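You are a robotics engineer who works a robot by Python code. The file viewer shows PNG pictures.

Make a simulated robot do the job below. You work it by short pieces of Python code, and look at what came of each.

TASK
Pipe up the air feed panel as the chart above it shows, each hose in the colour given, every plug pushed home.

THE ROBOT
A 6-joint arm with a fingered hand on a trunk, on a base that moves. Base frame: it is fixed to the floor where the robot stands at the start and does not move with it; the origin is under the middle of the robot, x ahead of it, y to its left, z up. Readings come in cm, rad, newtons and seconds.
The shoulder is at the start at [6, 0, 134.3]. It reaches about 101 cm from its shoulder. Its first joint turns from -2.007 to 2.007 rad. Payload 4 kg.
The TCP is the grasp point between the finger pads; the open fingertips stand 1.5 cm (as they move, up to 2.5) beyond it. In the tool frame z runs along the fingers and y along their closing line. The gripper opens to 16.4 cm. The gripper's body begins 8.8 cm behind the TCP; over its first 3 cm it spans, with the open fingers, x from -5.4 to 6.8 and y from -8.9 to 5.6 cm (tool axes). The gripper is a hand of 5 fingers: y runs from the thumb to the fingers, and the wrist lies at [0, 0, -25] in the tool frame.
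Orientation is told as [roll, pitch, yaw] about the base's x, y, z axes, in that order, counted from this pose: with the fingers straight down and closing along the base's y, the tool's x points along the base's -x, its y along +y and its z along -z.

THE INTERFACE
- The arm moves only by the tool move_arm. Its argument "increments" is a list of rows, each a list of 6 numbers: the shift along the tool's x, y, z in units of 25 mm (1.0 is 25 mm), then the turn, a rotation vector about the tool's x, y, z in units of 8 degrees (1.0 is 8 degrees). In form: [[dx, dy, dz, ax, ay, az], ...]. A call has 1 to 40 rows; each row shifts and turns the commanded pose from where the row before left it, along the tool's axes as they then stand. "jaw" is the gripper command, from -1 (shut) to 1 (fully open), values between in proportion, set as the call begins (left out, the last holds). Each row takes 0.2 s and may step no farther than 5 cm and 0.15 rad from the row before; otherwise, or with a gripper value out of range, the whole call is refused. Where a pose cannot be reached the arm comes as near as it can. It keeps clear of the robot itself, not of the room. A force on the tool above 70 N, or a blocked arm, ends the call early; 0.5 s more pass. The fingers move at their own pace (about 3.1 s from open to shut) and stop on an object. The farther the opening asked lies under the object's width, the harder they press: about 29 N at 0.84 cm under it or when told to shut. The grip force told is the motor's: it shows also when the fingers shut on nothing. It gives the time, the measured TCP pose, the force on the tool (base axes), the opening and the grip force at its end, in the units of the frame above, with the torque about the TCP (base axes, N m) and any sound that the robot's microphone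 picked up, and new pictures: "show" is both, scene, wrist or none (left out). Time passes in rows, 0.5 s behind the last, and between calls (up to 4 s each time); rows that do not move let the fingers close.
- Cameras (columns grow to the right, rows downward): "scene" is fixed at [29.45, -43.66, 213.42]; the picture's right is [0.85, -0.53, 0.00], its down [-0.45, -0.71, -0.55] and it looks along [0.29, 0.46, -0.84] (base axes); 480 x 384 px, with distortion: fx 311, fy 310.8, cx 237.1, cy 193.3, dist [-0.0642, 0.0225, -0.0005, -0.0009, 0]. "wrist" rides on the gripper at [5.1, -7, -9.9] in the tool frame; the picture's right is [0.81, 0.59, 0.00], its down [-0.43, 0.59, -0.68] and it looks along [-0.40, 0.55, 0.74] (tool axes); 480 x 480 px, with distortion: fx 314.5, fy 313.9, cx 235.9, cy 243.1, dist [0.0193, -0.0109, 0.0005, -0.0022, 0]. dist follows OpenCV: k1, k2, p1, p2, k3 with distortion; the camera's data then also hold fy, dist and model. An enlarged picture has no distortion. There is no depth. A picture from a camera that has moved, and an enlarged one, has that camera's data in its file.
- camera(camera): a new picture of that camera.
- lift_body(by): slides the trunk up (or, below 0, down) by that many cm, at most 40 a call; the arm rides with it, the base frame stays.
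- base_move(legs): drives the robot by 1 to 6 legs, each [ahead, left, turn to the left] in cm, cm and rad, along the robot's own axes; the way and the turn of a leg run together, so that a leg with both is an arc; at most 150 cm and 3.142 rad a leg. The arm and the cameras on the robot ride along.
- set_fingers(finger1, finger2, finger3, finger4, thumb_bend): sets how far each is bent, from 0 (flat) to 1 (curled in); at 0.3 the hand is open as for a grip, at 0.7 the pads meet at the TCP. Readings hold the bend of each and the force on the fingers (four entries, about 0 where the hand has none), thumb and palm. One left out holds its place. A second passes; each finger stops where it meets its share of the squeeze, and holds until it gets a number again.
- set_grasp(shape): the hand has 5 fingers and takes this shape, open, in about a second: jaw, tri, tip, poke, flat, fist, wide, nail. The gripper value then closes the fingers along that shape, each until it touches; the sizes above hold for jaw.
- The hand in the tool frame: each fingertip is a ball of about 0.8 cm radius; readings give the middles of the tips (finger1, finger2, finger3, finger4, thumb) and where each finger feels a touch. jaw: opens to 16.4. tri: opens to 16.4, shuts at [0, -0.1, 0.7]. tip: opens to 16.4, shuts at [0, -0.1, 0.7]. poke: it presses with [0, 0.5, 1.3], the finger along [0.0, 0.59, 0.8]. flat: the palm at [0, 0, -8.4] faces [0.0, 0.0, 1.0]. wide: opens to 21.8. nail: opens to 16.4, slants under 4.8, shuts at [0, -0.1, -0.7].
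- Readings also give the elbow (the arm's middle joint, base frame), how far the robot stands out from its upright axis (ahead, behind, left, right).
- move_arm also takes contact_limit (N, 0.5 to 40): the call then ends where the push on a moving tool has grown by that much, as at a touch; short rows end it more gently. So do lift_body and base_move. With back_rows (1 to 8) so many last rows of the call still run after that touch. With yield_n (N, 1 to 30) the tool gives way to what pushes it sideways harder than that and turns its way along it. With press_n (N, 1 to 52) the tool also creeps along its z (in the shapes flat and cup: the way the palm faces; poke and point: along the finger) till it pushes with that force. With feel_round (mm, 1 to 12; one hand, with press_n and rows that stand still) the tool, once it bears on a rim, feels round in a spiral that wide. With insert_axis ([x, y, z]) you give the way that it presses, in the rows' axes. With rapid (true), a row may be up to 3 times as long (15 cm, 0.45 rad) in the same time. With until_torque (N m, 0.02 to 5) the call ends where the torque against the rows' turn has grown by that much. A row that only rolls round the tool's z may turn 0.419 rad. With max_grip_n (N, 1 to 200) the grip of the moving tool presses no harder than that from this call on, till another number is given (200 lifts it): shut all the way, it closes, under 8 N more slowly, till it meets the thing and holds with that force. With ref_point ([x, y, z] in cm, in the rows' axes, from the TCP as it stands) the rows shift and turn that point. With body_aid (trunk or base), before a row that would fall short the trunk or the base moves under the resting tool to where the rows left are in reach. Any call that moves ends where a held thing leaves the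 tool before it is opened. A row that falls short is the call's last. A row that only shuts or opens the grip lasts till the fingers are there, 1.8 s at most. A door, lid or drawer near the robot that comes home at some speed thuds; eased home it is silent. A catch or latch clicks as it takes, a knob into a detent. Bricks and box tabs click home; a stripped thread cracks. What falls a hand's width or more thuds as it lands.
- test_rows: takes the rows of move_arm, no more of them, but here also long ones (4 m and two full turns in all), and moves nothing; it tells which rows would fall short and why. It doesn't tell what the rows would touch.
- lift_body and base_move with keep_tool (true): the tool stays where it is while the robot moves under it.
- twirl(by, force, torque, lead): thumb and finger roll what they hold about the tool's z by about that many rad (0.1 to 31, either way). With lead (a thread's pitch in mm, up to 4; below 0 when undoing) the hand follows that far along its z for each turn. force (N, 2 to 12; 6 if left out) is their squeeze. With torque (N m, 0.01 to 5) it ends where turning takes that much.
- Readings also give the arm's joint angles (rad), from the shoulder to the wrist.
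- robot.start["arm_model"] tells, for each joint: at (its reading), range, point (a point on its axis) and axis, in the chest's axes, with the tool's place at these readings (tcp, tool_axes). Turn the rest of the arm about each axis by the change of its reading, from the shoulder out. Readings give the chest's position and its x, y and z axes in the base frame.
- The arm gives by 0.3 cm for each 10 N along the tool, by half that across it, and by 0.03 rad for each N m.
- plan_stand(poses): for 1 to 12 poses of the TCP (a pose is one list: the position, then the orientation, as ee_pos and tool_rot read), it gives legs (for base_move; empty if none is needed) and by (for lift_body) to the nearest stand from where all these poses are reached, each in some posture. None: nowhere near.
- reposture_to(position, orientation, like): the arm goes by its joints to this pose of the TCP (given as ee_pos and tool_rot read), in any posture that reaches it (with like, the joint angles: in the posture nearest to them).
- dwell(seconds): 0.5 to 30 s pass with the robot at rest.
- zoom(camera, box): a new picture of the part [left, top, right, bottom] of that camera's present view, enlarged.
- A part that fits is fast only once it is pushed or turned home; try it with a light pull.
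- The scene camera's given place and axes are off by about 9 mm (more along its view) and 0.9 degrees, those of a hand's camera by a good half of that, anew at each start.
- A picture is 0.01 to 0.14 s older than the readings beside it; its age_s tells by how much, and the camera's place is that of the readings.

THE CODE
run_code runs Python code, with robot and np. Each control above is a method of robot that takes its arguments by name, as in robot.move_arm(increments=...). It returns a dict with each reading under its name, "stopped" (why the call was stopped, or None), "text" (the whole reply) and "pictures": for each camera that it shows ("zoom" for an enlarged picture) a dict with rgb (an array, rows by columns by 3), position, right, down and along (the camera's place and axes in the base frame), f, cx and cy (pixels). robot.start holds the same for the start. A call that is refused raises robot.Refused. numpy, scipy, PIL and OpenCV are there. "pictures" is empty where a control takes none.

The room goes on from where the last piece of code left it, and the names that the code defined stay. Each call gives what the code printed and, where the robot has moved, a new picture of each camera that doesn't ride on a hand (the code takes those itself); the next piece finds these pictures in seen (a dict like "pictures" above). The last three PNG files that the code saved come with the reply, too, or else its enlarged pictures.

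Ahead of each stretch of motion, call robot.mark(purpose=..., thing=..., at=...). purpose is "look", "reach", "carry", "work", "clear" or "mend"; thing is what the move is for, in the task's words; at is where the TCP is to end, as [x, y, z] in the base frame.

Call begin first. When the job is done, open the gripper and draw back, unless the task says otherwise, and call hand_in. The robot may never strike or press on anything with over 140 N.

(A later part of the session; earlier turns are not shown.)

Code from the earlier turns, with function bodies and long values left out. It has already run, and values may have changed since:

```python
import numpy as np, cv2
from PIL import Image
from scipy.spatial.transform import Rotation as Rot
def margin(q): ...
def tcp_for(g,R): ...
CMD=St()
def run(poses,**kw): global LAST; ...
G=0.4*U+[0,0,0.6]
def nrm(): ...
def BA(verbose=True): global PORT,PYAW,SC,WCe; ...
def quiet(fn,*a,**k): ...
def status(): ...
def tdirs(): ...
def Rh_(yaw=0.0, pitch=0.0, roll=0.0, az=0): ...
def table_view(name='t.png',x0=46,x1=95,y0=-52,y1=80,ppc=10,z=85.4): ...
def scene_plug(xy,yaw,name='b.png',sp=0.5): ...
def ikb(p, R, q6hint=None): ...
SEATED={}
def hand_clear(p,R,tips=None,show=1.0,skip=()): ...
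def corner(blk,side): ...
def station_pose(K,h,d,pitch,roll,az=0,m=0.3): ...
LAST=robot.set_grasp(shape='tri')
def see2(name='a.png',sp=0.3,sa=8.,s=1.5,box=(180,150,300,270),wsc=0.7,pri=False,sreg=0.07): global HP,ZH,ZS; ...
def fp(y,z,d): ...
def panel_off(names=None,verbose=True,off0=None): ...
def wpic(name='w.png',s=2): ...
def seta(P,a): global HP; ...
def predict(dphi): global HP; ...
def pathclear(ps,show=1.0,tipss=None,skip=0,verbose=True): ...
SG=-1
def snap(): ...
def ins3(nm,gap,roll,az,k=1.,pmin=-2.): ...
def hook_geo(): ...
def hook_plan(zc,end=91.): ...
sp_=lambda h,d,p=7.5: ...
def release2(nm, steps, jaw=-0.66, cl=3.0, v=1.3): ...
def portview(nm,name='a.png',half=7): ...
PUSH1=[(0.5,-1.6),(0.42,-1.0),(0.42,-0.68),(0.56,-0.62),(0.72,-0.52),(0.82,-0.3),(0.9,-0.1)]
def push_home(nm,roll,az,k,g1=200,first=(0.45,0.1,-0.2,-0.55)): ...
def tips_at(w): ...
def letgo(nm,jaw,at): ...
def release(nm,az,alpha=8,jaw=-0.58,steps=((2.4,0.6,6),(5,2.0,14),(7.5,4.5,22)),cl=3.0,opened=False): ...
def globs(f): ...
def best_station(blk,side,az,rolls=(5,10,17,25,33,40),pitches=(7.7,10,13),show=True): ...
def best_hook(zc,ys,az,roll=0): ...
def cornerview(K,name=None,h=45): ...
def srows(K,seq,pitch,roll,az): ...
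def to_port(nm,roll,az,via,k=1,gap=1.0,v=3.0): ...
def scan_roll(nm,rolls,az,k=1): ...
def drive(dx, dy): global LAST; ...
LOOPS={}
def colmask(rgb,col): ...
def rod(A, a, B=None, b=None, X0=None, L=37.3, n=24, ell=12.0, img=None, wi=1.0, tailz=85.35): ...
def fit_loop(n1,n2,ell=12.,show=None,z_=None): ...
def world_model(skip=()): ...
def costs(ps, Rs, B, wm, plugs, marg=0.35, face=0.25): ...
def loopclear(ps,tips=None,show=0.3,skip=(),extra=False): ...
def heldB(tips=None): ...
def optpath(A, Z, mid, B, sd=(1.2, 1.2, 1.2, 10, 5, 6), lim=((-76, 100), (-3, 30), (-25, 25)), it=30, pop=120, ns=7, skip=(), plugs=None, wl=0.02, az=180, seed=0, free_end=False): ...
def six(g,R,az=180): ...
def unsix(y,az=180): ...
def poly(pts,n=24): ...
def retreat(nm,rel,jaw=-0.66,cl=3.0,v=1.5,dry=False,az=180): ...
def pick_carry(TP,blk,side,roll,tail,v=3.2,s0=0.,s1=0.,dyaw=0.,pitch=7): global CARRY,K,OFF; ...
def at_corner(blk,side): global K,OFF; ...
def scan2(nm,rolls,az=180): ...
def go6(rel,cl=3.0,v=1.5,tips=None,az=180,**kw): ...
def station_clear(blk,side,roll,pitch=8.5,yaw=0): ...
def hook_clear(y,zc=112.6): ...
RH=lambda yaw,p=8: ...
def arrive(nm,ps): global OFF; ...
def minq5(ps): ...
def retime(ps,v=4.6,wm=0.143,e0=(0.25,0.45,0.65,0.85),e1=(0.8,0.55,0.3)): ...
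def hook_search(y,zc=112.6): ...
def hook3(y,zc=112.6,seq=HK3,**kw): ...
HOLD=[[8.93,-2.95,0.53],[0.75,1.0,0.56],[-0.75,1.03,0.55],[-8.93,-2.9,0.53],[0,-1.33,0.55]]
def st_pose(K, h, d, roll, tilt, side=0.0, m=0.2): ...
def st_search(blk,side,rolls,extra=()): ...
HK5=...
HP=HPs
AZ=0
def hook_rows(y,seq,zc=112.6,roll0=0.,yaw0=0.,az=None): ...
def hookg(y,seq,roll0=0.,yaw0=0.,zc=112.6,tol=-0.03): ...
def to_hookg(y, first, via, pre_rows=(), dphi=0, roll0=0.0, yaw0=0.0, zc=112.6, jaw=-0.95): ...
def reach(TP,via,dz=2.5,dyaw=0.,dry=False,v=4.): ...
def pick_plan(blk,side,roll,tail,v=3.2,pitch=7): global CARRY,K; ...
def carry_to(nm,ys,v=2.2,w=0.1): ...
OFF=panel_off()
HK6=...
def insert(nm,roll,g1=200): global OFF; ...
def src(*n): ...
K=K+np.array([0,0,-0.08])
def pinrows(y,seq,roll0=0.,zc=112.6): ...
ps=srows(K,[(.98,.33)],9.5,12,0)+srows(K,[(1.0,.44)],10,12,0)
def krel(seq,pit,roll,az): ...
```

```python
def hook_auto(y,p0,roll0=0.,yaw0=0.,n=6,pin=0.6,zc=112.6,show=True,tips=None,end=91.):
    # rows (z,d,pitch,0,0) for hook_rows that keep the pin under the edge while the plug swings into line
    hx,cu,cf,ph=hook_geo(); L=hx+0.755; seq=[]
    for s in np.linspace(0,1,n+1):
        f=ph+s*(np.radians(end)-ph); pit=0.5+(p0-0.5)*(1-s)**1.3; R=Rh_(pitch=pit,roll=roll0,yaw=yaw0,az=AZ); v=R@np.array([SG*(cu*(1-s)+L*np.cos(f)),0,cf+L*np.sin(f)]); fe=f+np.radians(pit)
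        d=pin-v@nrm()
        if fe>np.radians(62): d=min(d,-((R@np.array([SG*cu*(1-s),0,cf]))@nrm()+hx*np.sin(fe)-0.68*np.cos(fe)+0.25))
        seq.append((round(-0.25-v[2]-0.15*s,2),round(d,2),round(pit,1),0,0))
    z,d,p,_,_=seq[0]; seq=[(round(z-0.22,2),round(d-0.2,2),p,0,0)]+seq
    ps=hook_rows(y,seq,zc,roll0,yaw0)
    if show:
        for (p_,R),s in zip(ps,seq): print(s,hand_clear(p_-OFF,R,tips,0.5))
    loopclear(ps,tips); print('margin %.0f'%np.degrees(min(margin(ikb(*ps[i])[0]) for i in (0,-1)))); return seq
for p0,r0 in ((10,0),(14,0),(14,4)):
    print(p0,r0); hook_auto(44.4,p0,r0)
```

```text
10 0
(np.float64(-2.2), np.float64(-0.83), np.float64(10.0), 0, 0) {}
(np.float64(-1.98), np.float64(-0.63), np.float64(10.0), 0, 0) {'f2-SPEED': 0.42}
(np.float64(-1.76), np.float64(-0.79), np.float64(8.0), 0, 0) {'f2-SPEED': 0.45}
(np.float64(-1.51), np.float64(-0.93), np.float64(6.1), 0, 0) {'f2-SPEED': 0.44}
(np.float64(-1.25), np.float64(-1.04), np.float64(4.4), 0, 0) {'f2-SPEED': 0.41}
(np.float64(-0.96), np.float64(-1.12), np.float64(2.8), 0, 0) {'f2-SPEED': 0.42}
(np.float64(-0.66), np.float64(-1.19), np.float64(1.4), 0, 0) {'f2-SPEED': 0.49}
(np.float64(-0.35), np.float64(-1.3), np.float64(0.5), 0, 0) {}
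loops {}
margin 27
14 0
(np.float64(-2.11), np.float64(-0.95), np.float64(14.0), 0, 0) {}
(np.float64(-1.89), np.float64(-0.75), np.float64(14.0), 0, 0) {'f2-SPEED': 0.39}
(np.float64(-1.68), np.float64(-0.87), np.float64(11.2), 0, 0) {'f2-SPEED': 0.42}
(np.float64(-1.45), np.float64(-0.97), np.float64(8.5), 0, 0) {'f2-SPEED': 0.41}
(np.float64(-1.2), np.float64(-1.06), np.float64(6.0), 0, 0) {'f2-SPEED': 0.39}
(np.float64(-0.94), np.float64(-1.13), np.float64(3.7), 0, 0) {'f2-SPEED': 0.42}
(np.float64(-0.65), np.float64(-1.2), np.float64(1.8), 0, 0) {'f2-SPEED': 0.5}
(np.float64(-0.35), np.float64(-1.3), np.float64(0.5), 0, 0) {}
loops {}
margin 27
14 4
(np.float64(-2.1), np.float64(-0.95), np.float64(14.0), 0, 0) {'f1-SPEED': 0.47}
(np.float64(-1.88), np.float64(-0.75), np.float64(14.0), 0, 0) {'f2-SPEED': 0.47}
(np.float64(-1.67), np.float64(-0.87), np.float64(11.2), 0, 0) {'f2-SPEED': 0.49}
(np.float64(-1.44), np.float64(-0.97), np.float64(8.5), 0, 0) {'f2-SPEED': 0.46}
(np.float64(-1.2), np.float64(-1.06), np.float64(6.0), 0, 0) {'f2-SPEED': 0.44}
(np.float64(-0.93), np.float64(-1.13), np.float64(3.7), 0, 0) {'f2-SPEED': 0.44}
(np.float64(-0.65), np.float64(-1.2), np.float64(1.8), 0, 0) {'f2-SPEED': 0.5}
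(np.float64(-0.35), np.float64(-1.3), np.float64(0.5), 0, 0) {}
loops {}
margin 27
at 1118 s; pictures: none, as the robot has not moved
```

```python
to_hookg(44.4,(-2.3,-1.05,12,0,0),[(40,118.6,-2.5),(44.0,116,-2.5),(44.4,112.5,-2.3)],roll0=0)
OFF=panel_off(); im=see2(sp=.2,sa=8); _=hook_plan(112.6)
```

```text
clear {}
loops {}
t 1120.8 tcp [ 88.3   44.27 110.5 ] F [0.6 0.8 0.3] ff [0.0, 0.0, 2.0, 0.0, 1.5] w 1.24  
    f2 [0.71 0.9  0.61]>None | f3 [-0.69  1.09  0.44]>[ 0.49 -0.43  0.  ] | th [-0.03 -1.25  0.54]>[ 0.15  0.38 -0.03]
SPEED_IN [0.12 0.19 0.17] 100% => off [0.1  0.2  0.17] sd [0.11 0.09 0.05]
scores [65.2, 65.1] sreg [0.01 0.05] P [ 1.27 -0.35  1.21] a [ 0.768 -0.03   0.64 ] phi 39.8 e -0.30 hexahead 1.42 | f2(n-0.10 d1.23 F0.0) f3(n0.67 d1.54 F2.0) th(n0.32 d0.99 F1.5)
hexahead 1.42 phi 40 pin centre in by 0.07 [[110.2, -1.0], [110.5, -1.0], [110.73, -1.23], [110.99, -1.43], [111.28, -1.58], [111.59, -1.62], [111.91, -1.62], [112.24, -1.62]]
at 1121 s; pictures: scene, a.png
```

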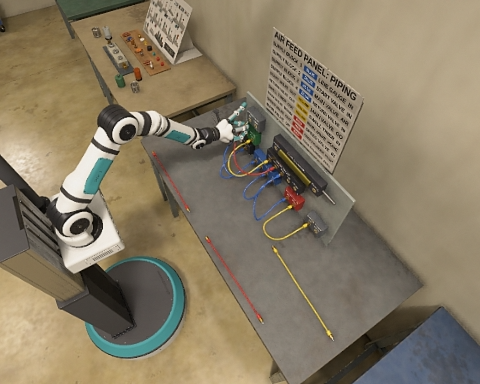

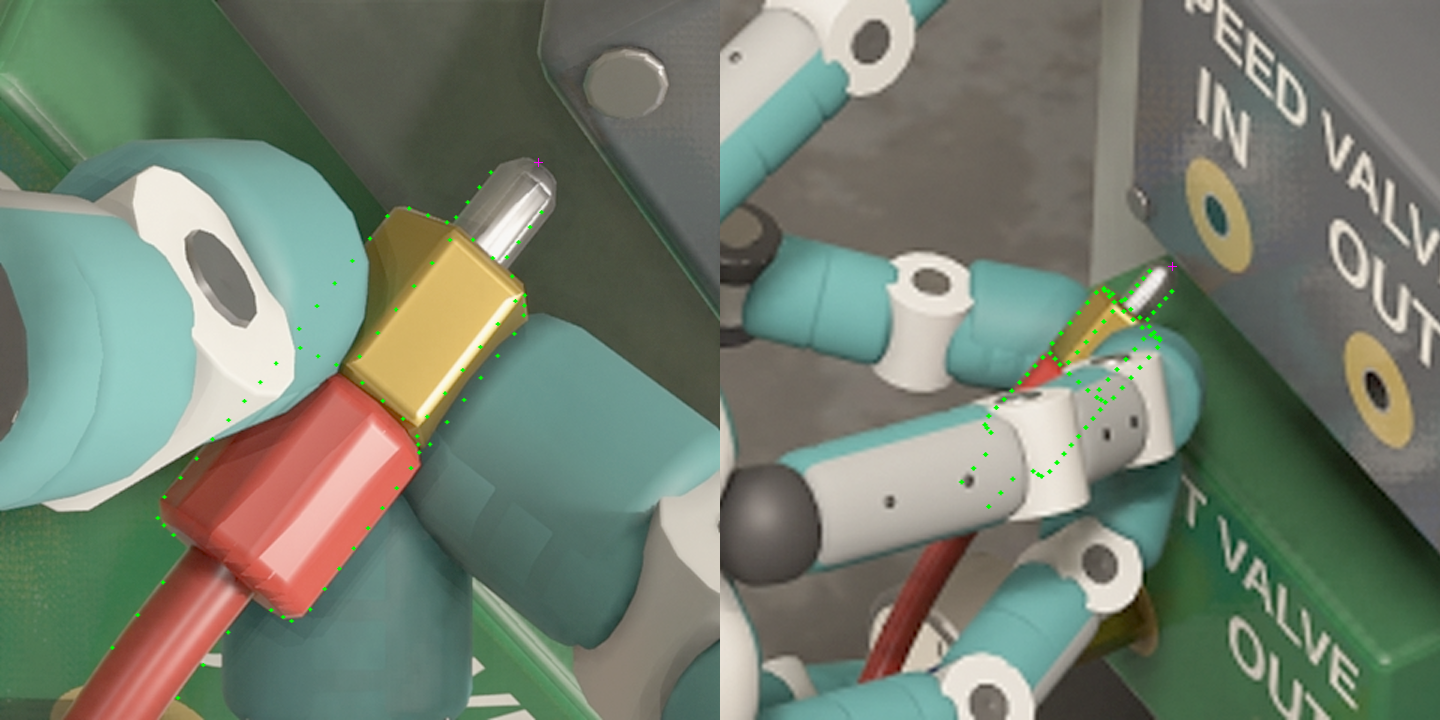

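```python
OFF=np.array([0.0,0.15,0.13])
seq=hook_auto(44.2,12,0,pin=0.65,show=False)
seq=[(float(z),float(d-0.25*(i/7)**2),float(p),0,0) for i,(z,d,p,_,_) in enumerate(seq)]; print(np.array(seq)[:,:3].round(2).tolist())
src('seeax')
r_=hookg(44.2,seq)
```

```text
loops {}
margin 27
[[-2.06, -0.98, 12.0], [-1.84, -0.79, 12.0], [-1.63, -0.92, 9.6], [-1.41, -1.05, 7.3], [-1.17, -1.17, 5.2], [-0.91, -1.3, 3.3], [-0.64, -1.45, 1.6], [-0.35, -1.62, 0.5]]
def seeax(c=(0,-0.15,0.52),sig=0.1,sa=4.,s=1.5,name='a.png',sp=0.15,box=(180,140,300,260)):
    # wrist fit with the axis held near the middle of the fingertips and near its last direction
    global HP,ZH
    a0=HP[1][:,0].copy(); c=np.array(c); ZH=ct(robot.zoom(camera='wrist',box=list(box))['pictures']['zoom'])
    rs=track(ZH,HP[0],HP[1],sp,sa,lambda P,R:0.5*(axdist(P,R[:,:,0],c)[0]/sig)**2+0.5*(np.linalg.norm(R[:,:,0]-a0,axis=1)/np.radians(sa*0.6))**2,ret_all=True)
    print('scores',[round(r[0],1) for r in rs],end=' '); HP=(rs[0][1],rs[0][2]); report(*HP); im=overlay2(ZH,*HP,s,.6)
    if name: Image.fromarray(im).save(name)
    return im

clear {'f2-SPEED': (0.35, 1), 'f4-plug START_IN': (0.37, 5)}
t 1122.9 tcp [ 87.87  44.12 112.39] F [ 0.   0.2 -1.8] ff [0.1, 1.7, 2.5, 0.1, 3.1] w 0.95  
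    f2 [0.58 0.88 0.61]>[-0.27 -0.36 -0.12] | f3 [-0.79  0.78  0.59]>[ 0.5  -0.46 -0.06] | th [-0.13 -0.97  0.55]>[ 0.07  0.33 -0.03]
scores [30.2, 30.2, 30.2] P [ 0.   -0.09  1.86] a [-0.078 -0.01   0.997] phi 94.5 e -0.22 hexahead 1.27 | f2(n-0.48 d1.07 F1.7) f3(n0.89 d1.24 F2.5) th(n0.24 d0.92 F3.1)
at 1123 s; pictures: scene, a.png
```

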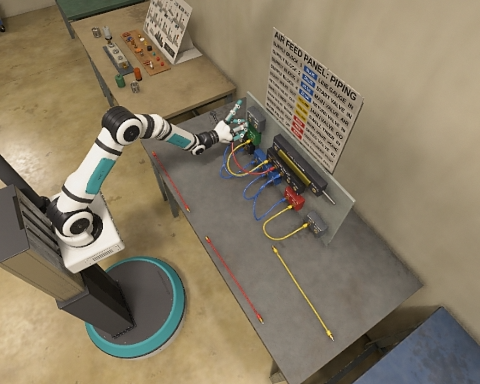

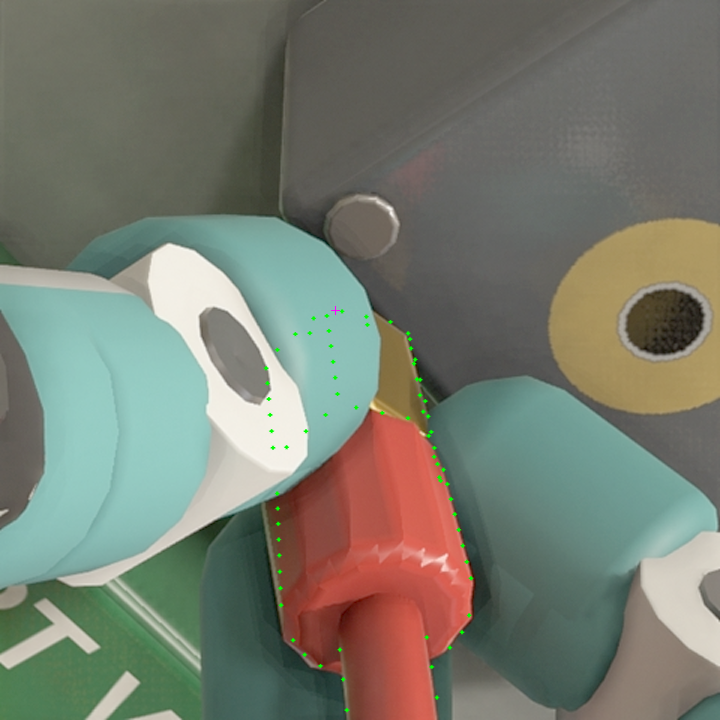

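```python
quiet(run,hook_rows(44.2,[(-.42,-1.65,.5,0,0)]*2),max_grip_n=16); status(); tdirs(); im=see2(sp=.1,sa=4)
NM='SPEED_IN'; scan2(NM,[-70,-60,-45,-30,-15,0,15,30,60],0)
```

```text
t 1127.6 tcp [ 87.84  44.12 112.32] F [-0.8  0.5 -0.9] ff [0.0, 8.7, 9.0, 0.0, 13.7] w 0.85  
    f2 [0.65 0.78 0.6 ]>[-0.32 -0.19 -0.12] | f3 [-0.86  0.9   0.61]>[ 0.48 -0.44 -0.02] | th [ 0.   -0.96  0.59]>[ 0.    0.43 -0.14]
scores [37.1, 37.1] sreg [ 0.02 -0.02] P [ 0.03 -0.1   1.86] a [ 0.003 -0.073  0.997] phi 89.8 e -0.08 hexahead 1.26 | f2(n-0.63 d1.00 F8.7) f3(n0.88 d1.26 F9.0) th(n0.02 d0.95 F13.7)
-70 [-15.  47.  96.  19. -56.   8.] m25 {} loops {}
-60 [-15.  47.  95.  20. -56.  18.] m25 {} loops {}
-45 [-15.  47.  95.  22. -56.  32.] m25 {'f4-START': 0.44} loops {}
-30 [-16.  47.  95.  23. -56.  46.] m25 {'f4-plug START_OUT': -0.17, 'f4-START': 0.32} loops {}
-15 [-16.  46.  95.  24. -55.  60.] m26 {'f4-START': 0.32, 'f4-plug START_IN': 0.39} loops {}
0 [-16.  46.  95.  24. -53.  75.] m28 {'f4-plug START_IN': 0.17, 'f4-START': 0.32} loops {}
15 [-16.  45.  95.  25. -52.  90.] m29 {'f4-START': 0.44} loops {}
30 [-16.  45.  96.  24. -51. 105.] m30 {} loops {}
60 [-15.  44.  96.  22. -48. 136.] m33 {} loops {}
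at 1128 s; pictures: scene, a.png
```

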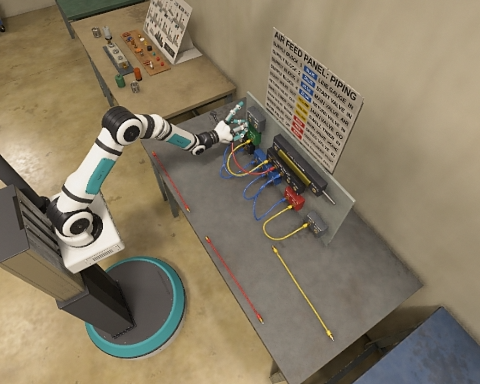

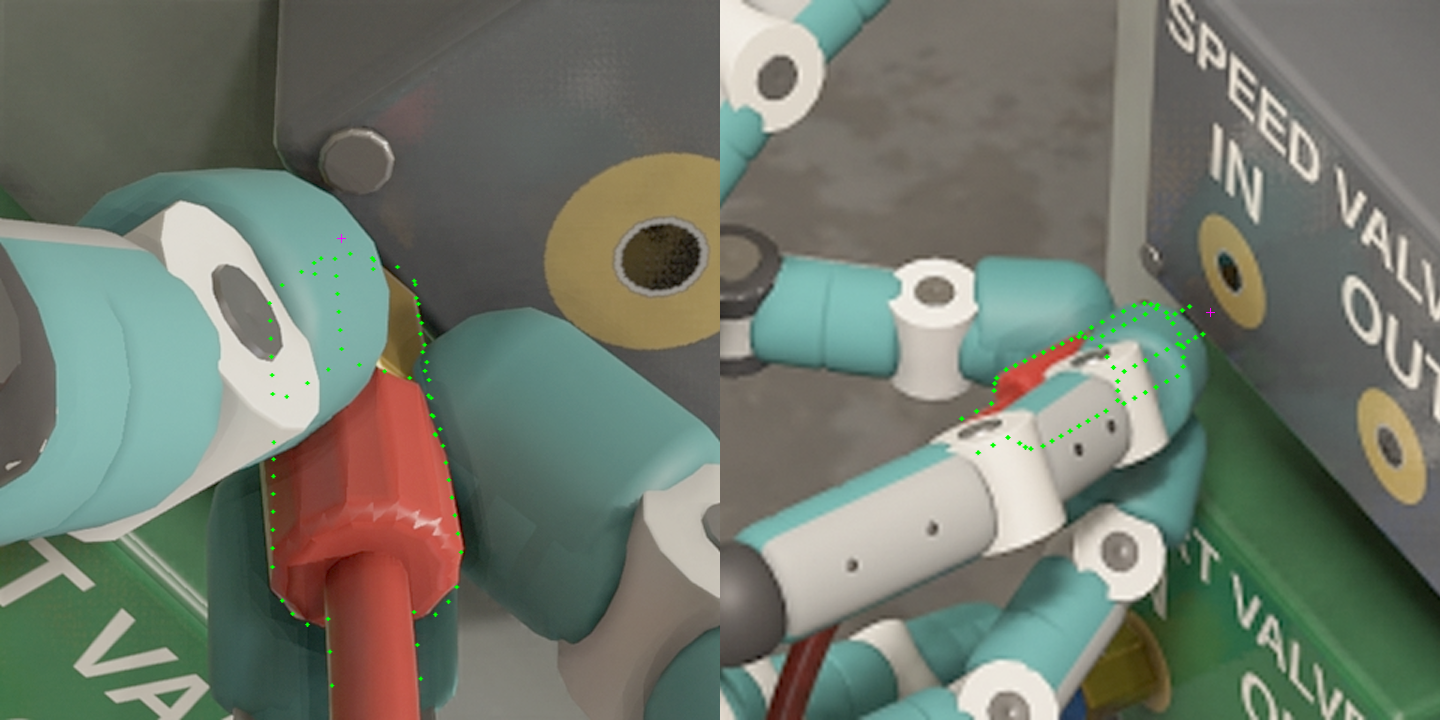

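```python
ROLL=25; seta([0.0,-0.12,1.85],[0.0,-0.05,1])
Zs=six(*ins3(NM,1.0,ROLL,AZ,1),AZ); A=six(fp(44.2,112.15,-2.9),CMD.R,AZ); M=(A+Zs)/2+[-0.25,0,0,0,0,0]
ps,ok=carry_to(NM,[A,M,Zs]); print(ok)
if ok: arrive(NM,ps)
```

```text
rows 7 margin 25 deg, max dq 0.09, min|q5| 54, end q [-16.  43. 100.  22. -54. 102.]
clear {}
loops {}
True
t 1129.3 tcp [ 86.28  42.87 114.62] F [ 0.7  0.6 -0.8] ff [0.0, 8.8, 9.2, 0.0, 13.8] w 0.86  
    f2 [0.65 0.78 0.6 ]>[-0.24 -0.2   0.13] | f3 [-0.86  0.9   0.61]>[ 0.45 -0.3  -0.01] | th [ 0.   -0.96  0.59]>[-0.02  0.28 -0.11]
SPEED_IN [-0.08  0.12  0.06] 67% | SPEED_OUT [-0.11  0.16  0.06] 79% => off [-0.07  0.12  0.05] sd [0.15 0.09 0.1 ]
scores [49.3, 48.8] sreg [-0.05  0.04] P [ 0.07 -0.05  1.81] a [ 0.03  -0.035  0.999] phi 88.3 e -0.09 hexahead 1.22 | f2(n-0.61 d1.00 F8.8) f3(n0.90 d1.28 F9.2) th(n0.04 d0.95 F13.8)
pin end: gap 1.00 left -0.13 up 0.16 | tilt left -1.5 up 1.2
at 1130 s; pictures: scene, a.png
```

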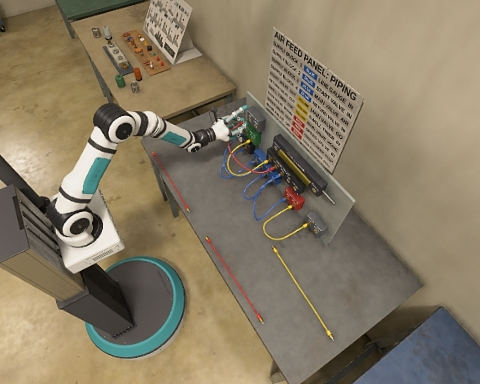

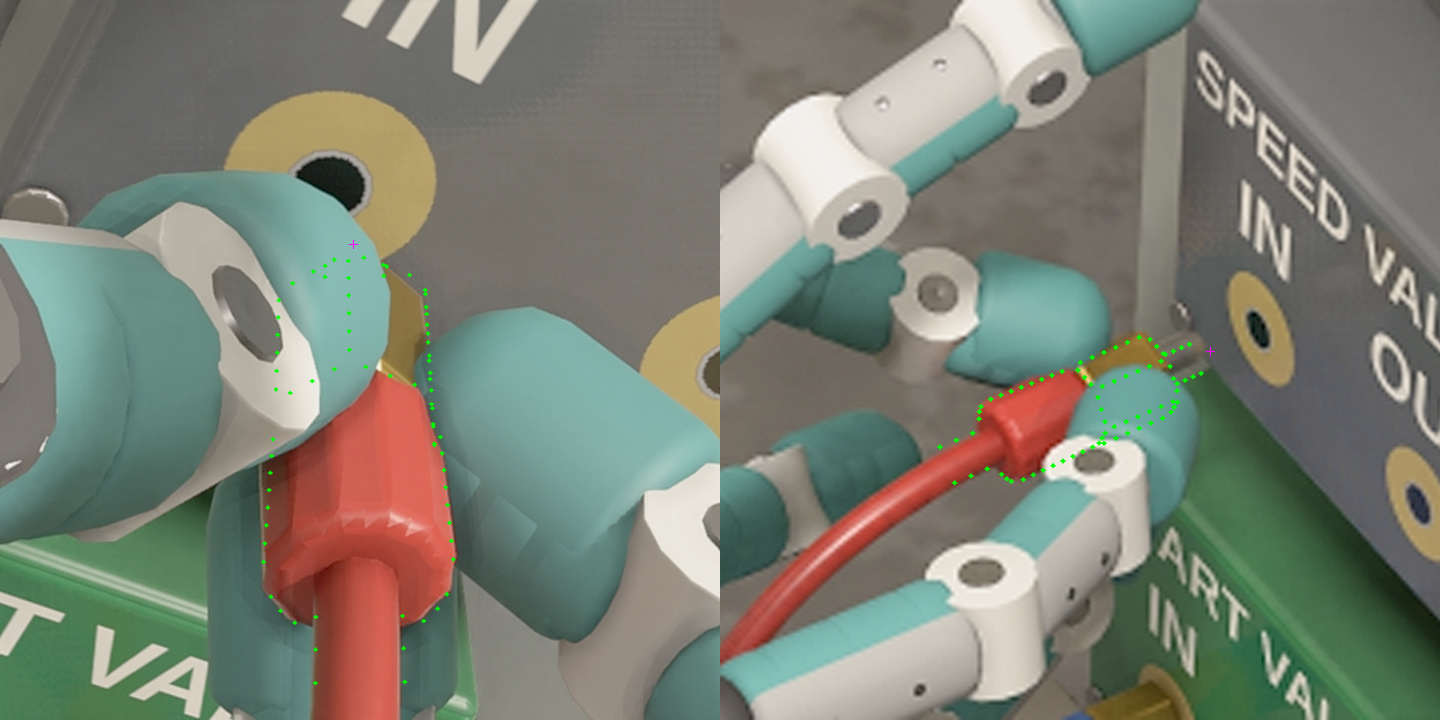

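```python
ok=insert(NM,ROLL)
```

```text
t 1134.4 tcp [ 86.85  42.9  114.54] F [ 0.3 -0.7 -1. ] ff [0.0, 8.9, 9.4, 0.0, 14.0] w 0.85  
SPEED_IN [-0.02  0.16  0.13] 62% | SPEED_OUT [0.   0.1  0.09] 79% => off [-0.03  0.15  0.12] sd [0.14 0.09 0.1 ]
scores [50.3, 50.3] sreg [-0.04  0.  ] P [ 0.07 -0.03  1.75] a [0.032 0.005 0.999] phi 88.1 e -0.06 hexahead 1.17 | f2(n-0.71 d1.11 F8.9) f3(n0.90 d1.29 F9.4) th(n0.04 d0.93 F14.0)
pin end: gap 0.50 left -0.08 up -0.09 | tilt left -2.1 up -0.9
{'f3-SPEED': 0.14, 'th-SPEED': 0.14, 'f2-SPEED': 0.15}
t 1135.6 tcp [ 87.9   42.89 114.59] F [-4.4 -2.5 -1. ] ff [0.0, 18.1, 17.4, 0.0, 25.8] w 0.9  
t 1136.6 tcp [ 88.95  42.9  114.59] F [-14.8  -4.2  -0.2] ff [0.0, 20.7, 19.5, 0.0, 28.5] w 0.97  ['heard: snap']
t 1137.4 tcp [ 88.04  42.89 114.59] F [ 2.2 -2.5 -1.1] ff [0.1, 18.5, 18.3, 0.1, 25.5] w 0.96  
gap at the pull -0.69
True
at 1137 s; pictures: scene, a.png, b.png
```

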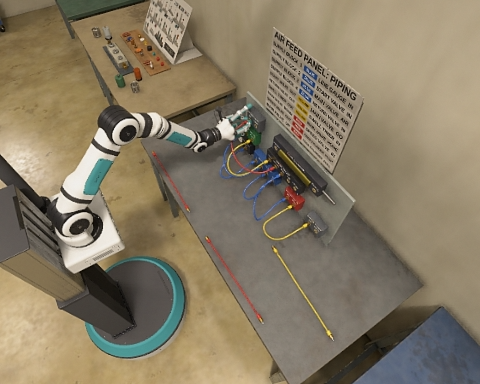

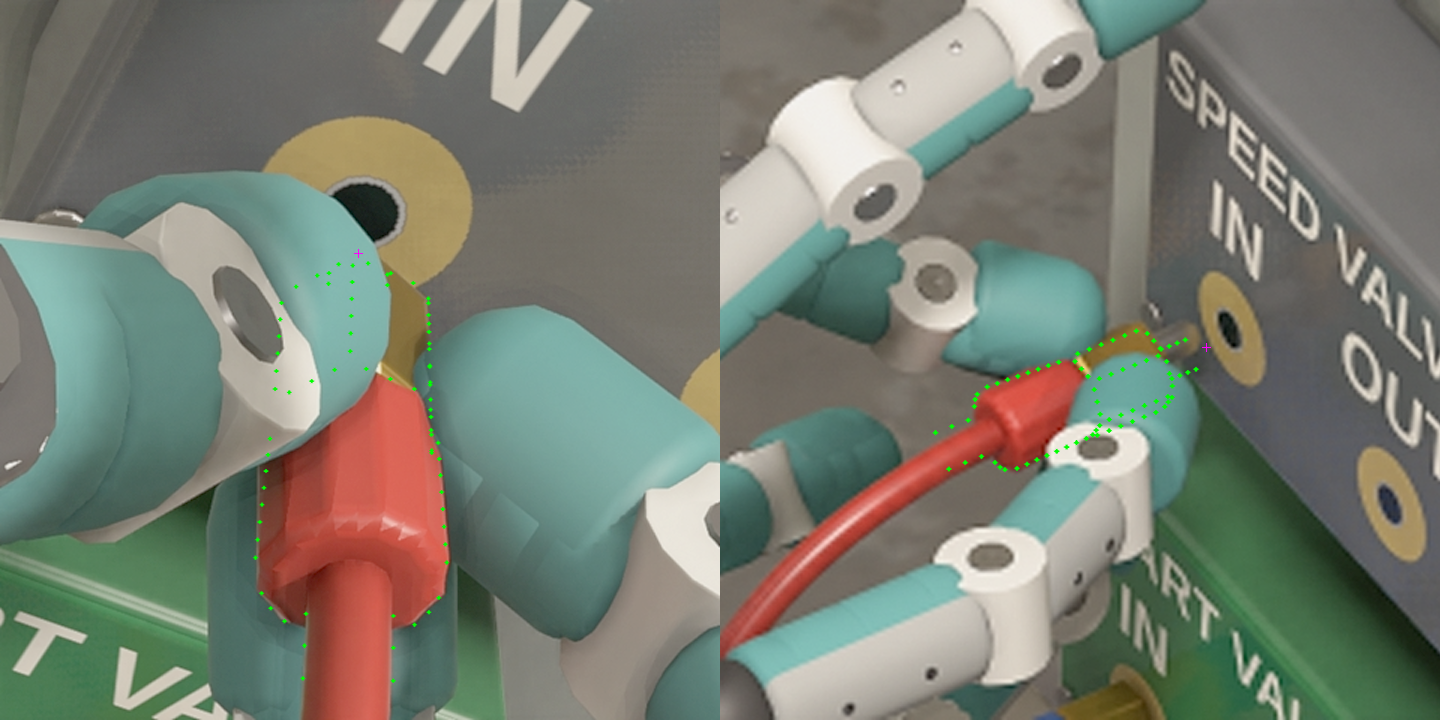

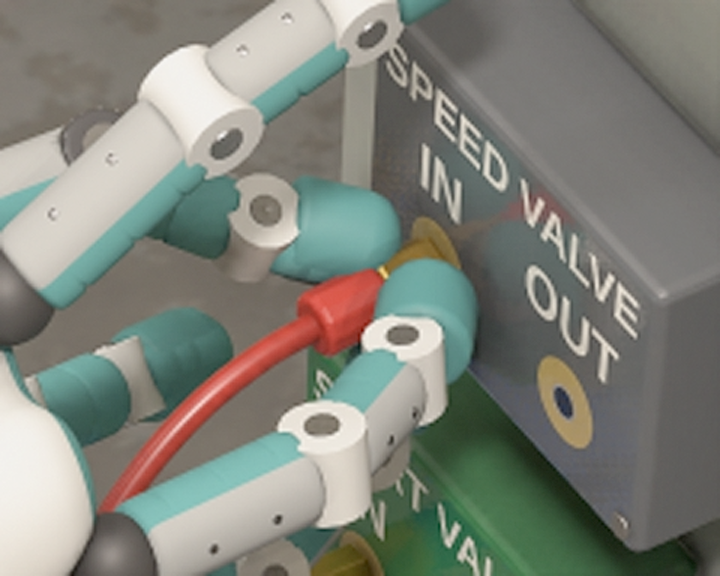

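```python
rel=[(-0.8,-0.4,1.1,0,0,0),(-2.2,-1.1,3,-2,2,0),(-5,-1.2,6,-10,9,0),(-10,1,9,-24,20,3)]
retreat('SPEED_IN',rel,az=0)
portview('SPEED_IN','a.png',half=10); im=fit_loop('DOWN','SPEED_IN'); Image.fromarray(cv2.resize(im,None,fx=2,fy=2)).save('b.png'); print(LOOPS[('DOWN','SPEED_IN')].round(1).tolist()); table_view('t.png')
```

```text
rows 12 margin 30 deg, max dq 0.12, min|q5| 19, end q [-16.  16. 112.  34. -19.  63.]
clear {'f3-plug SPEED_IN': (0.15, 1)}
loops {}
t 1138.5 tcp [ 88.19  42.89 114.59] F [ 0.5 -0.8  0.1] ff [0.0, 0.0, 0.1, 0.0, 0.0] w 2.86  
t 1145.3 tcp [ 78.25  43.84 123.89] F [ 0.1 -1.2 -0.4] ff [0.0, 0.1, 0.1, 0.1, 0.0] w 2.73  
[[87.4, 21.1, 104.0], [85.9, 21.2, 103.9], [84.3, 21.6, 103.7], [82.9, 22.1, 103.5], [81.6, 22.8, 103.4], [80.3, 23.7, 103.2], [79.2, 24.8, 103.2], [78.3, 26.1, 103.2], [77.5, 27.4, 103.4], [76.9, 28.8, 103.7], [76.6, 30.3, 104.1], [76.4, 31.7, 104.6], [76.4, 33.1, 105.3], [76.6, 34.5, 106.0], [76.9, 35.7, 106.9], [77.3, 36.9, 107.7], [77.9, 38.0, 108.7], [78.6, 39.0, 109.6], [79.5, 39.9, 110.6], [80.5, 40.7, 111.5], [81.6, 41.4, 112.3], [82.8, 41.9, 113.1], [84.2, 42.3, 113.8], [85.6, 42.6, 114.2], [87.1, 42.8, 114.5]]
at 1145 s; pictures: scene, a.png, b.png, t.png
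```

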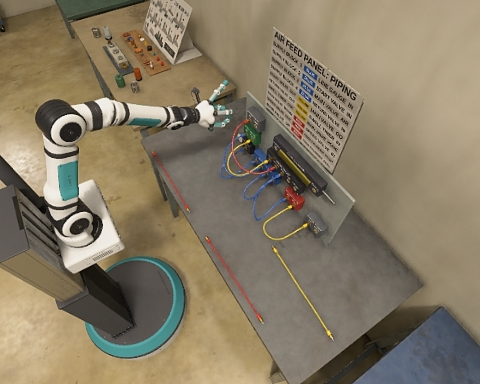

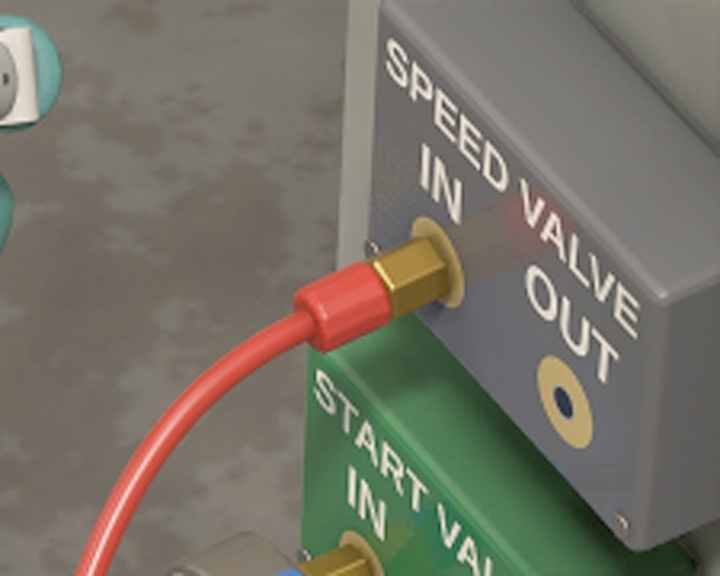

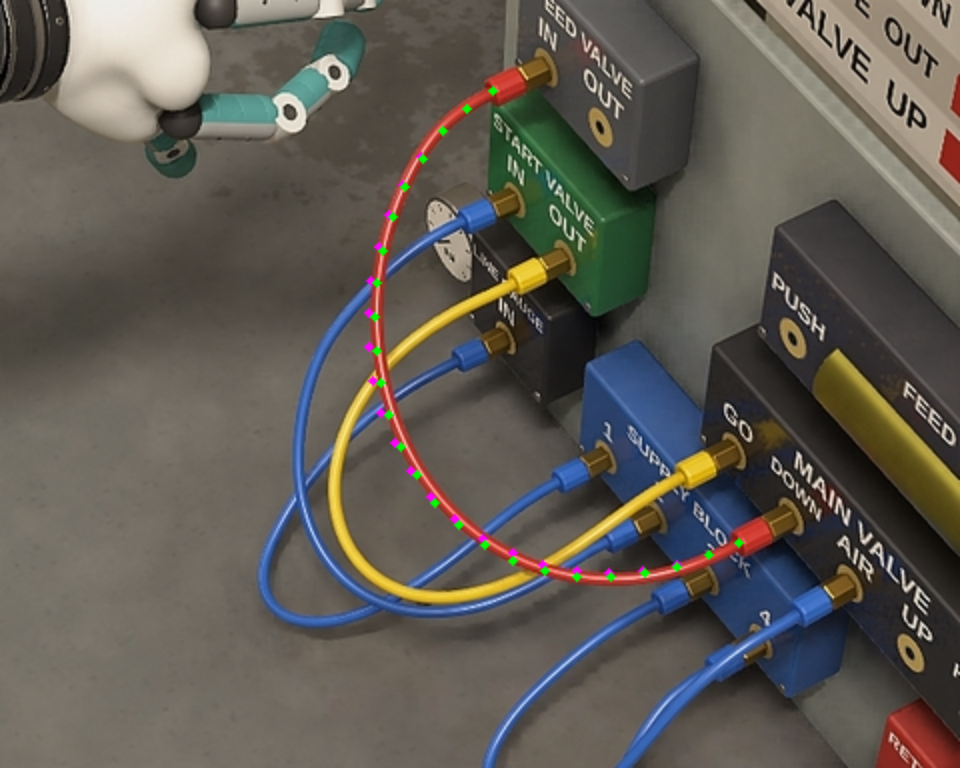

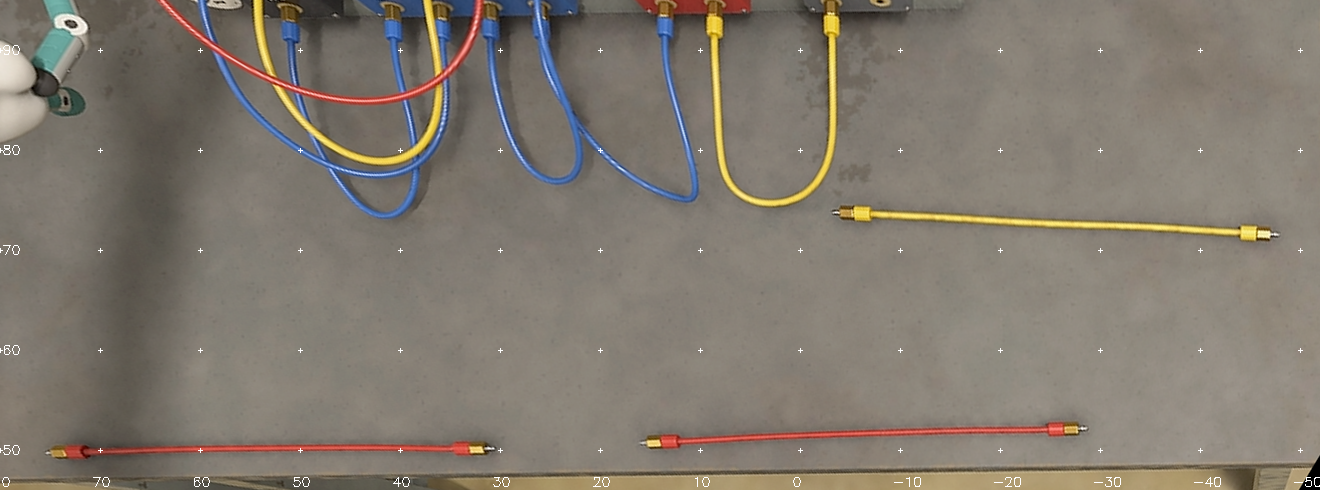

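```python
HPin=HP
for az in (0,180):
    print('SPEED_OUT az',az); scan2('SPEED_OUT',[-90,-75,-60,-45,-30,-15,0,15,30,45,60,75,90],az)
```

```text
SPEED_OUT az 0
-90 [-10.  45.  98.  14. -53.  -9.] m28 {} loops {'pa-SPEED_IN': (-0.89, 'row 0', 'palm', '9cm')}
-75 [-10.  44.  98.  14. -52.   6.] m29 {} loops {'pa-SPEED_IN': (-0.81, 'row 0', 'palm', '9cm'), 'th-SPEED_IN': (0.27, 'row 0', 'th2', '9cm')}
-60 [-10.  44.  98.  14. -52.  21.] m29 {} loops {'pa-SPEED_IN': (-0.73, 'row 0', 'palm', '9cm'), 'th-SPEED_IN': (-0.36, 'row 0', 'th2', '8cm')}
-45 [-10.  44.  98.  13. -51.  37.] m30 {} loops {'th-SPEED_IN': (-0.78, 'row 0', 'th2', '7cm'), 'pa-SPEED_IN': (-0.66, 'row 0', 'palm', '9cm')}
-30 [-10.  44.  98.  13. -51.  52.] m30 {'th-plug SPEED_IN': 0.61} loops {'pa-SPEED_IN': (-0.6, 'row 0', 'palm', '9cm'), 'th-SPEED_IN': (-0.53, 'row 0', 'th2', '6cm')}
-15 [ -9.  44.  98.  12. -50.  68.] m31 {'th-plug SPEED_IN': -0.55, 'f4-plug START_OUT': 0.25} loops {'pa-SPEED_IN': (-0.56, 'row 0', 'palm', '9cm'), 'th-SPEED_IN': (-0.45, 'row 0', 'th2', '3cm'), 'f4-START_OUT': (0.24, 'row 0', 'f40', '1cm')}
0 [ -9.  44.  98.  11. -50.  83.] m31 {'th-plug SPEED_IN': -1.02, 'f4-plug START_OUT': 0.16} loops {'th-SPEED_IN': (-1.06, 'row 0', 'th1', '0cm'), 'pa-SPEED_IN': (-0.53, 'row 0', 'palm', '9cm'), 'f4-SPEED_IN': (-0.03, 'row 0', 'f42', '9cm'), 'f4-START_OUT': (0.25, 'row 0', 'f40', '1cm')}
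15 [ -9.  44.  98.  10. -51.  99.] m30 {'f4-plug START_IN': -0.63, 'th-plug SPEED_IN': -0.39} loops {'pa-SPEED_IN': (-0.53, 'row 0', 'palm', '9cm'), 'f4-SPEED_IN': (-0.4, 'row 0', 'f42', '8cm'), 'f4-START_IN': (-0.37, 'row 0', 'f40', '0cm'), 'th-SPEED_IN': (0.02, 'row 0', 'th1', '0cm')}
30 [ -9.  44.  98.   9. -51. 114.] m30 {'th-plug SPEED_IN': 0.76} loops {'pa-SPEED_IN': (-0.54, 'row 0', 'palm', '9cm'), 'f4-SPEED_IN': (-0.36, 'row 0', 'f42', '7cm')}
45 [ -9.  44.  98.   8. -51. 130.] m30 {} loops {'pa-SPEED_IN': (-0.58, 'row 0', 'palm', '10cm'), 'f4-SPEED_IN': (0.09, 'row 0', 'f42', '6cm')}
60 [ -9.  44.  98.   8. -52. 145.] m27 {} loops {'pa-SPEED_IN': (-0.64, 'row 0', 'palm', '10cm')}
75 [ -9.  44.  98.   8. -53. 160.] m12 {} loops {'pa-SPEED_IN': (-0.71, 'row 0', 'palm', '10cm'), 'f3-SPEED_IN': (0.21, 'row 0', 'f32', '9cm')}
90 [ -9.  45.  98.   8. -53. 175.] m-3 {} loops {'pa-SPEED_IN': (-0.79, 'row 0', 'palm', '10cm'), 'f3-SPEED_IN': (-0.41, 'row 0', 'f32', '8cm')}
SPEED_OUT az 180
-90 [ -9.  45.  98.   8. -53. 175.] m-3 {} loops {'pa-SPEED_IN': (-0.79, 'row 0', 'palm', '10cm'), 'f3-SPEED_IN': (-0.41, 'row 0', 'f32', '8cm')}
-75 [  -9.   45.   98.    8.  -54. -170.] m2 {} loops {'pa-SPEED_IN': (-0.87, 'row 0', 'palm', '10cm'), 'f3-SPEED_IN': (-0.79, 'row 0', 'f32', '7cm')}
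-60 [  -9.   45.   98.    8.  -55. -155.] m17 {'f3-plug SPEED_IN': 0.27} loops {'pa-SPEED_IN': (-0.95, 'row 0', 'palm', '10cm'), 'f3-SPEED_IN': (-0.52, 'row 0', 'f32', '5cm')}
-45 [  -9.   45.   98.    9.  -55. -140.] m26 {'f3-plug SPEED_IN': -0.9} loops {'pa-SPEED_IN': (-1.03, 'row 0', 'palm', '10cm'), 'f3-SPEED_IN': (-0.58, 'row 0', 'f31', '1cm')}
-30 [  -9.   46.   98.    9.  -55. -126.] m26 {'f3-plug SPEED_IN': -0.97} loops {'pa-SPEED_IN': (-1.09, 'row 0', 'palm', '10cm'), 'f3-SPEED_IN': (-0.79, 'row 0', 'f31', '0cm'), 'f2-SPEED_IN': (0.25, 'row 0', 'f22', '9cm')}
-15 [  -9.   46.   98.   10.  -56. -111.] m25 {'f3-plug SPEED_IN': -0.03} loops {'pa-SPEED_IN': (-1.14, 'row 0', 'palm', '10cm'), 'f2-SPEED_IN': (-0.28, 'row 0', 'f22', '7cm')}
0 [-10.  46.  98.  11. -56. -97.] m25 {} loops {'pa-SPEED_IN': (-1.16, 'row 0', 'palm', '10cm'), 'f2-SPEED_IN': (-0.53, 'row 0', 'f22', '7cm')}
15 [-10.  46.  97.  12. -55. -82.] m26 {'f2-plug SPEED_IN': -0.04} loops {'pa-SPEED_IN': (-1.16, 'row 0', 'palm', '10cm'), 'ca-DOWN': (-0.48, 'row 0', 'cam', '18cm'), 'f2-SPEED_IN': (-0.36, 'row 0', 'f22', '5cm')}
30 [-10.  45.  97.  13. -55. -68.] m26 {'f2-plug SPEED_IN': -0.99, 'f1-plug START_OUT': -0.92} loops {'ca-SPEED_IN': (-1.33, 'row 0', 'cam', '17cm'), 'pa-SPEED_IN': (-1.14, 'row 0', 'palm', '10cm'), 'f1-START_OUT': (-0.85, 'row 0', 'f10', '1cm'), 'f2-SPEED_IN': (-0.76, 'row 0', 'f21', '0cm')}
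45 [-10.  45.  97.  13. -55. -53.] m26 {'f2-plug SPEED_IN': -0.91, 'f1-plug START_IN': -0.26} loops {'pa-SPEED_IN': (-1.1, 'row 0', 'palm', '9cm'), 'f2-SPEED_IN': (-0.44, 'row 0', 'f21', '0cm'), 'ca-SPEED_IN': (-0.09, 'row 0', 'cam', '16cm'), 'f1-SPEED_IN': (0.21, 'row 0', 'f12', '9cm'), 'f1-START_IN': (0.24, 'row 0', 'f10', '0cm')}
60 [-10.  45.  97.  14. -54. -39.] m27 {'f2-plug SPEED_IN': 0.29, 'f1-plug START_IN': 0.58} loops {'pa-SPEED_IN': (-1.04, 'row 0', 'palm', '9cm'), 'f1-SPEED_IN': (0.05, 'row 0', 'f12', '7cm')}
75 [-10.  45.  98.  14. -53. -24.] m28 {} loops {'pa-SPEED_IN': (-0.97, 'row 0', 'palm', '9cm'), 'f1-SPEED_IN': (0.21, 'row 0', 'f12', '6cm')}
90 [-10.  45.  98.  14. -53.  -9.] m28 {} loops {'pa-SPEED_IN': (-0.89, 'row 0', 'palm', '9cm')}
at 1145 s; pictures: none, as the robot has not moved
```

```python
A_=PORT['SPEED_OUT']-3*nrm(); B_=PORT['PUSH']-3*nrm()
XE=rod(A_,-nrm(),B_,-nrm()); print(XE[::3].round(1).tolist())
for nm in ('SPEED_OUT',):
  for x0 in (70,64,58):
    A_=PORT[nm]-3*nrm(); X0=poly([A_,A_+[-8,0,-3],A_+[-14,0,-14],(x0+3,A_[1],88),(x0,A_[1],85.4)],24)
    X=rod(A_,-nrm(),X0=X0,L=41.3); print(nm,X[::3].round(1).tolist(),'end dir',((X[-1]-X[-3])/np.linalg.norm(X[-1]-X[-3])).round(2))
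K_=corner('SPEED','R')+OFF
def st_check(K_,pit,roll,az):
    ps=[(tcp_for(g,R),R) for g,R in [station_pose(K_,h,d,pit,roll,az,0.2) for h,d in [(0.8,-2.6)]+PUSH1+[(.95,.33)]]]; print(pit,roll,end=' '); pathclear(ps,0.6,(HOLD,)); loopclear(ps,HOLD,0.6)
st_check(K_,9,12,0)
SEATED['SPEED_OUT']='red'; LOOPS[('SPEED_OUT','')]=X
for r_ in (12,15,18): st_check(K_,9,r_,0)
print('PUSH'); LOOPS.pop(('SPEED_OUT','')); LOOPS[('SPEED_OUT','x')]=XE[:13]; scan2('PUSH',[-45,-30,-15,0,15,30,45,60],0)
SEATED.pop('SPEED_OUT'); LOOPS.pop(('SPEED_OUT','x'))
HP=(np.array([1.4,-0.25,1.3]),Rot.from_euler('y',-39,degrees=True).as_matrix())
for y_,p0,r0 in ((24.4,8,0),(24.4,8,4),(24.6,8,8)): print(y_,p0,r0); hook_auto(y_,p0,r0,tips=HOLD,n=3)
HP=HPin
```

```text
[[87.2, 38.2, 114.5], [82.7, 38.1, 113.4], [78.6, 37.3, 111.4], [75.3, 34.7, 109.5], [74.0, 30.4, 108.6], [75.4, 26.2, 109.5], [78.7, 23.7, 111.4], [82.9, 22.9, 113.4], [87.4, 23.0, 114.5]]
SPEED_OUT [[87.2, 38.2, 114.5], [82.6, 38.1, 112.3], [79.2, 38.1, 108.4], [76.5, 38.1, 104.0], [73.9, 38.0, 99.5], [71.0, 38.0, 95.3], [67.5, 38.0, 91.4], [63.5, 38.0, 88.2], [59.2, 38.0, 85.3]] end dir [-0.84 -0.   -0.54]
SPEED_OUT [[87.2, 38.2, 114.5], [82.6, 38.1, 112.3], [79.2, 38.1, 108.4], [76.5, 38.0, 104.0], [73.9, 38.0, 99.5], [71.0, 38.0, 95.3], [67.5, 37.9, 91.4], [63.5, 37.9, 88.2], [59.2, 37.8, 85.3]] end dir [-0.84 -0.01 -0.54]
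SPEED_OUT [[87.2, 38.2, 114.5], [82.6, 38.1, 112.3], [79.2, 38.1, 108.4], [76.5, 38.1, 104.0], [73.9, 38.1, 99.5], [71.0, 38.1, 95.3], [67.5, 38.1, 91.4], [63.5, 38.1, 88.2], [59.2, 38.1, 85.3]] end dir [-0.84 -0.   -0.54]
9 12 clear {'f4-SPEED': (0.1, 8), 'th-SPEED': (0.2, 3), 'f3-SPEED': (0.23, 8)}
loops {}
9 12 clear {'f4-plug SPEED_OUT': (-0.4, 8), 'f4-SPEED': (0.1, 8), 'th-SPEED': (0.2, 3), 'f3-SPEED': (0.23, 8)}
loops {'f4-SPEED_OUT': (-0.2, 'row 8', 'f41', '2cm')}
9 15 clear {'f4-plug SPEED_OUT': (-0.11, 8), 'f4-SPEED': (0.03, 8), 'f3-SPEED': (0.22, 8), 'th-SPEED': (0.24, 3)}
loops {'f4-SPEED_OUT': (0.14, 'row 8', 'f41', '2cm')}
9 18 clear {'f4-SPEED': (-0.01, 8), 'f4-plug SPEED_OUT': (0.2, 8), 'f3-SPEED': (0.22, 8), 'th-SPEED': (0.28, 3)}
loops {'f4-SPEED_OUT': (0.49, 'row 8', 'f41', '1cm')}
PUSH
-45 [  6.  44.  99.  -7. -51.  49.] m30 {'f4-plug AIR': -0.27} loops {'f4-AIR': (0.15, 'row 0', 'f40', '0cm')}
-30 [  6.  43.  99.  -8. -51.  65.] m30 {'f4-plug DOWN': -0.85} loops {'f4-DOWN': (-0.76, 'row 0', 'f40', '1cm')}
-15 [  6.  43.  99.  -9. -50.  80.] m31 {} loops {}
0 [  7.  43.  98. -10. -50.  96.] m31 {'f4-plug GO': -0.5} loops {'f4-GO': (-0.36, 'row 0', 'f40', '1cm')}
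15 [  7.  44.  98. -11. -51. 111.] m30 {} loops {}
30 [  7.  44.  98. -11. -51. 127.] m30 {} loops {}
45 [  7.  44.  98. -12. -52. 142.] m29 {} loops {}
60 [  7.  44.  98. -12. -52. 157.] m15 {} loops {}
24.4 8 0
(np.float64(-2.28), np.float64(-1.02), np.float64(8.0), 0, 0) {'f4-plug GO': 0.08}
(np.float64(-2.06), np.float64(-0.82), np.float64(8.0), 0, 0) {'f4-plug GO': -0.14, 'f2-BARREL2': 0.29, 'f2-BARREL': 0.33, 'f3-MAIN': 0.45}
(np.float64(-1.56), np.float64(-1.14), np.float64(4.9), 0, 0) {'f4-plug GO': -0.27, 'f2-BARREL': 0.4, 'f2-BARREL2': 0.42}
(np.float64(-0.99), np.float64(-1.35), np.float64(2.3), 0, 0) {'f4-plug GO': -0.36, 'f2-BARREL': 0.38}
(np.float64(-0.34), np.float64(-1.53), np.float64(0.5), 0, 0) {'f4-plug GO': -0.31}
loops {'f4-GO': (-0.31, 'row 0', 'f42', '4cm')}
margin 26
24.4 8 4
(np.float64(-2.27), np.float64(-1.02), np.float64(8.0), 0, 0) {'f1-CYL': 0.29, 'f4-plug GO': 0.37, 'f3-MAIN': 0.48}
(np.float64(-2.05), np.float64(-0.82), np.float64(8.0), 0, 0) {'f4-plug GO': 0.23, 'f1-CYL': 0.24, 'f2-BARREL2': 0.35, 'f3-MAIN': 0.41, 'f2-BARREL': 0.47}
(np.float64(-1.56), np.float64(-1.14), np.float64(4.9), 0, 0) {'f4-plug GO': 0.18, 'f2-BARREL2': 0.41, 'f2-BARREL': 0.47}
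(np.float64(-0.98), np.float64(-1.35), np.float64(2.3), 0, 0) {'f4-plug GO': 0.17, 'f2-BARREL': 0.37}
(np.float64(-0.34), np.float64(-1.53), np.float64(0.5), 0, 0) {'f4-plug GO': 0.21, 'f2-BARREL': 0.49}
loops {'f4-GO': (0.19, 'row 0', 'f42', '4cm')}
margin 26
24.6 8 8
(np.float64(-2.26), np.float64(-1.02), np.float64(8.0), 0, 0) {'f1-CYL': -0.14, 'f3-MAIN': 0.47}
(np.float64(-2.04), np.float64(-0.82), np.float64(8.0), 0, 0) {'f1-CYL': -0.17, 'f3-MAIN': 0.38}
(np.float64(-1.55), np.float64(-1.14), np.float64(4.9), 0, 0) {'f1-CYL': 0.28}
(np.float64(-0.98), np.float64(-1.35), np.float64(2.3), 0, 0) {}
(np.float64(-0.34), np.float64(-1.53), np.float64(0.5), 0, 0) {}
loops {}
margin 26
at 1145 s; pictures: none, as the robot has not moved
```

```python
AZ=0; COL='red'; NM='SPEED_OUT'; HEXA=1.72
TP=scene_plug((49.8,74.3),90)
_=reach(TP,[((68,52,121),0.3),((55,66,106),0.75)],dry=True)
```

```text
scene plug [49.77 74.03 85.73] yaw 90.9 score 47.3
rows 18 margin 25 end q [-47.  51.  87.  -0.  42.  46.] table 6.5 2.4 face 8.5 99.0
rows 18 margin 25 deg, max dq 0.11, min|q5| 3, end q [-47.  51.  87.  -0.  42.  46.]
clear {}
loops {}
at the pick: margin 41 spare tips [[46.2, 83.6], [46.9, 81.2], [46.5, 61.0], [47.2, 63.3]] loops {}
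not run
at 1145 s; pictures: b.png
```

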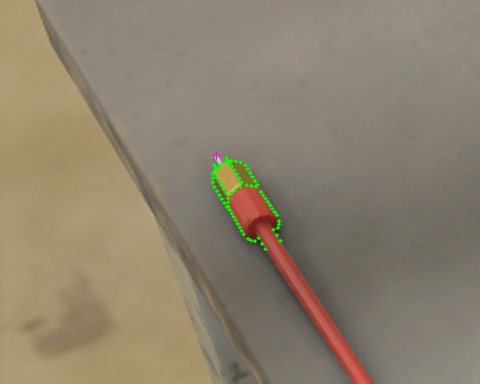

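```python
TP=reach(TP,[((68,52,121),0.3),((55,66,106),0.75)]); wpic('b.png')
```

```text
rows 18 margin 25 end q [-47.  51.  87.  -0.  42.  46.] table 6.5 2.4 face 8.5 99.0
rows 18 margin 25 deg, max dq 0.11, min|q5| 3, end q [-47.  51.  87.  -0.  42.  46.]
clear {}
loops {}
at the pick: margin 41 spare tips [[46.2, 83.6], [46.9, 81.2], [46.5, 61.0], [47.2, 63.3]] loops {}
t 1150.0 tcp [50.   72.31 89.  ] F [ 0.6 -0.8 -0.9] ff [0.1, 0.1, 0.0, 0.0, 0.0] w 2.73  
wrist plug [49.53 74.28 85.75] d [-0.24  0.25  0.02] yaw 89.6 score 43.3 meas-cmd [ 0.02 -0.05 -0.18]
at 1150 s; pictures: scene, a.png, b.png
```

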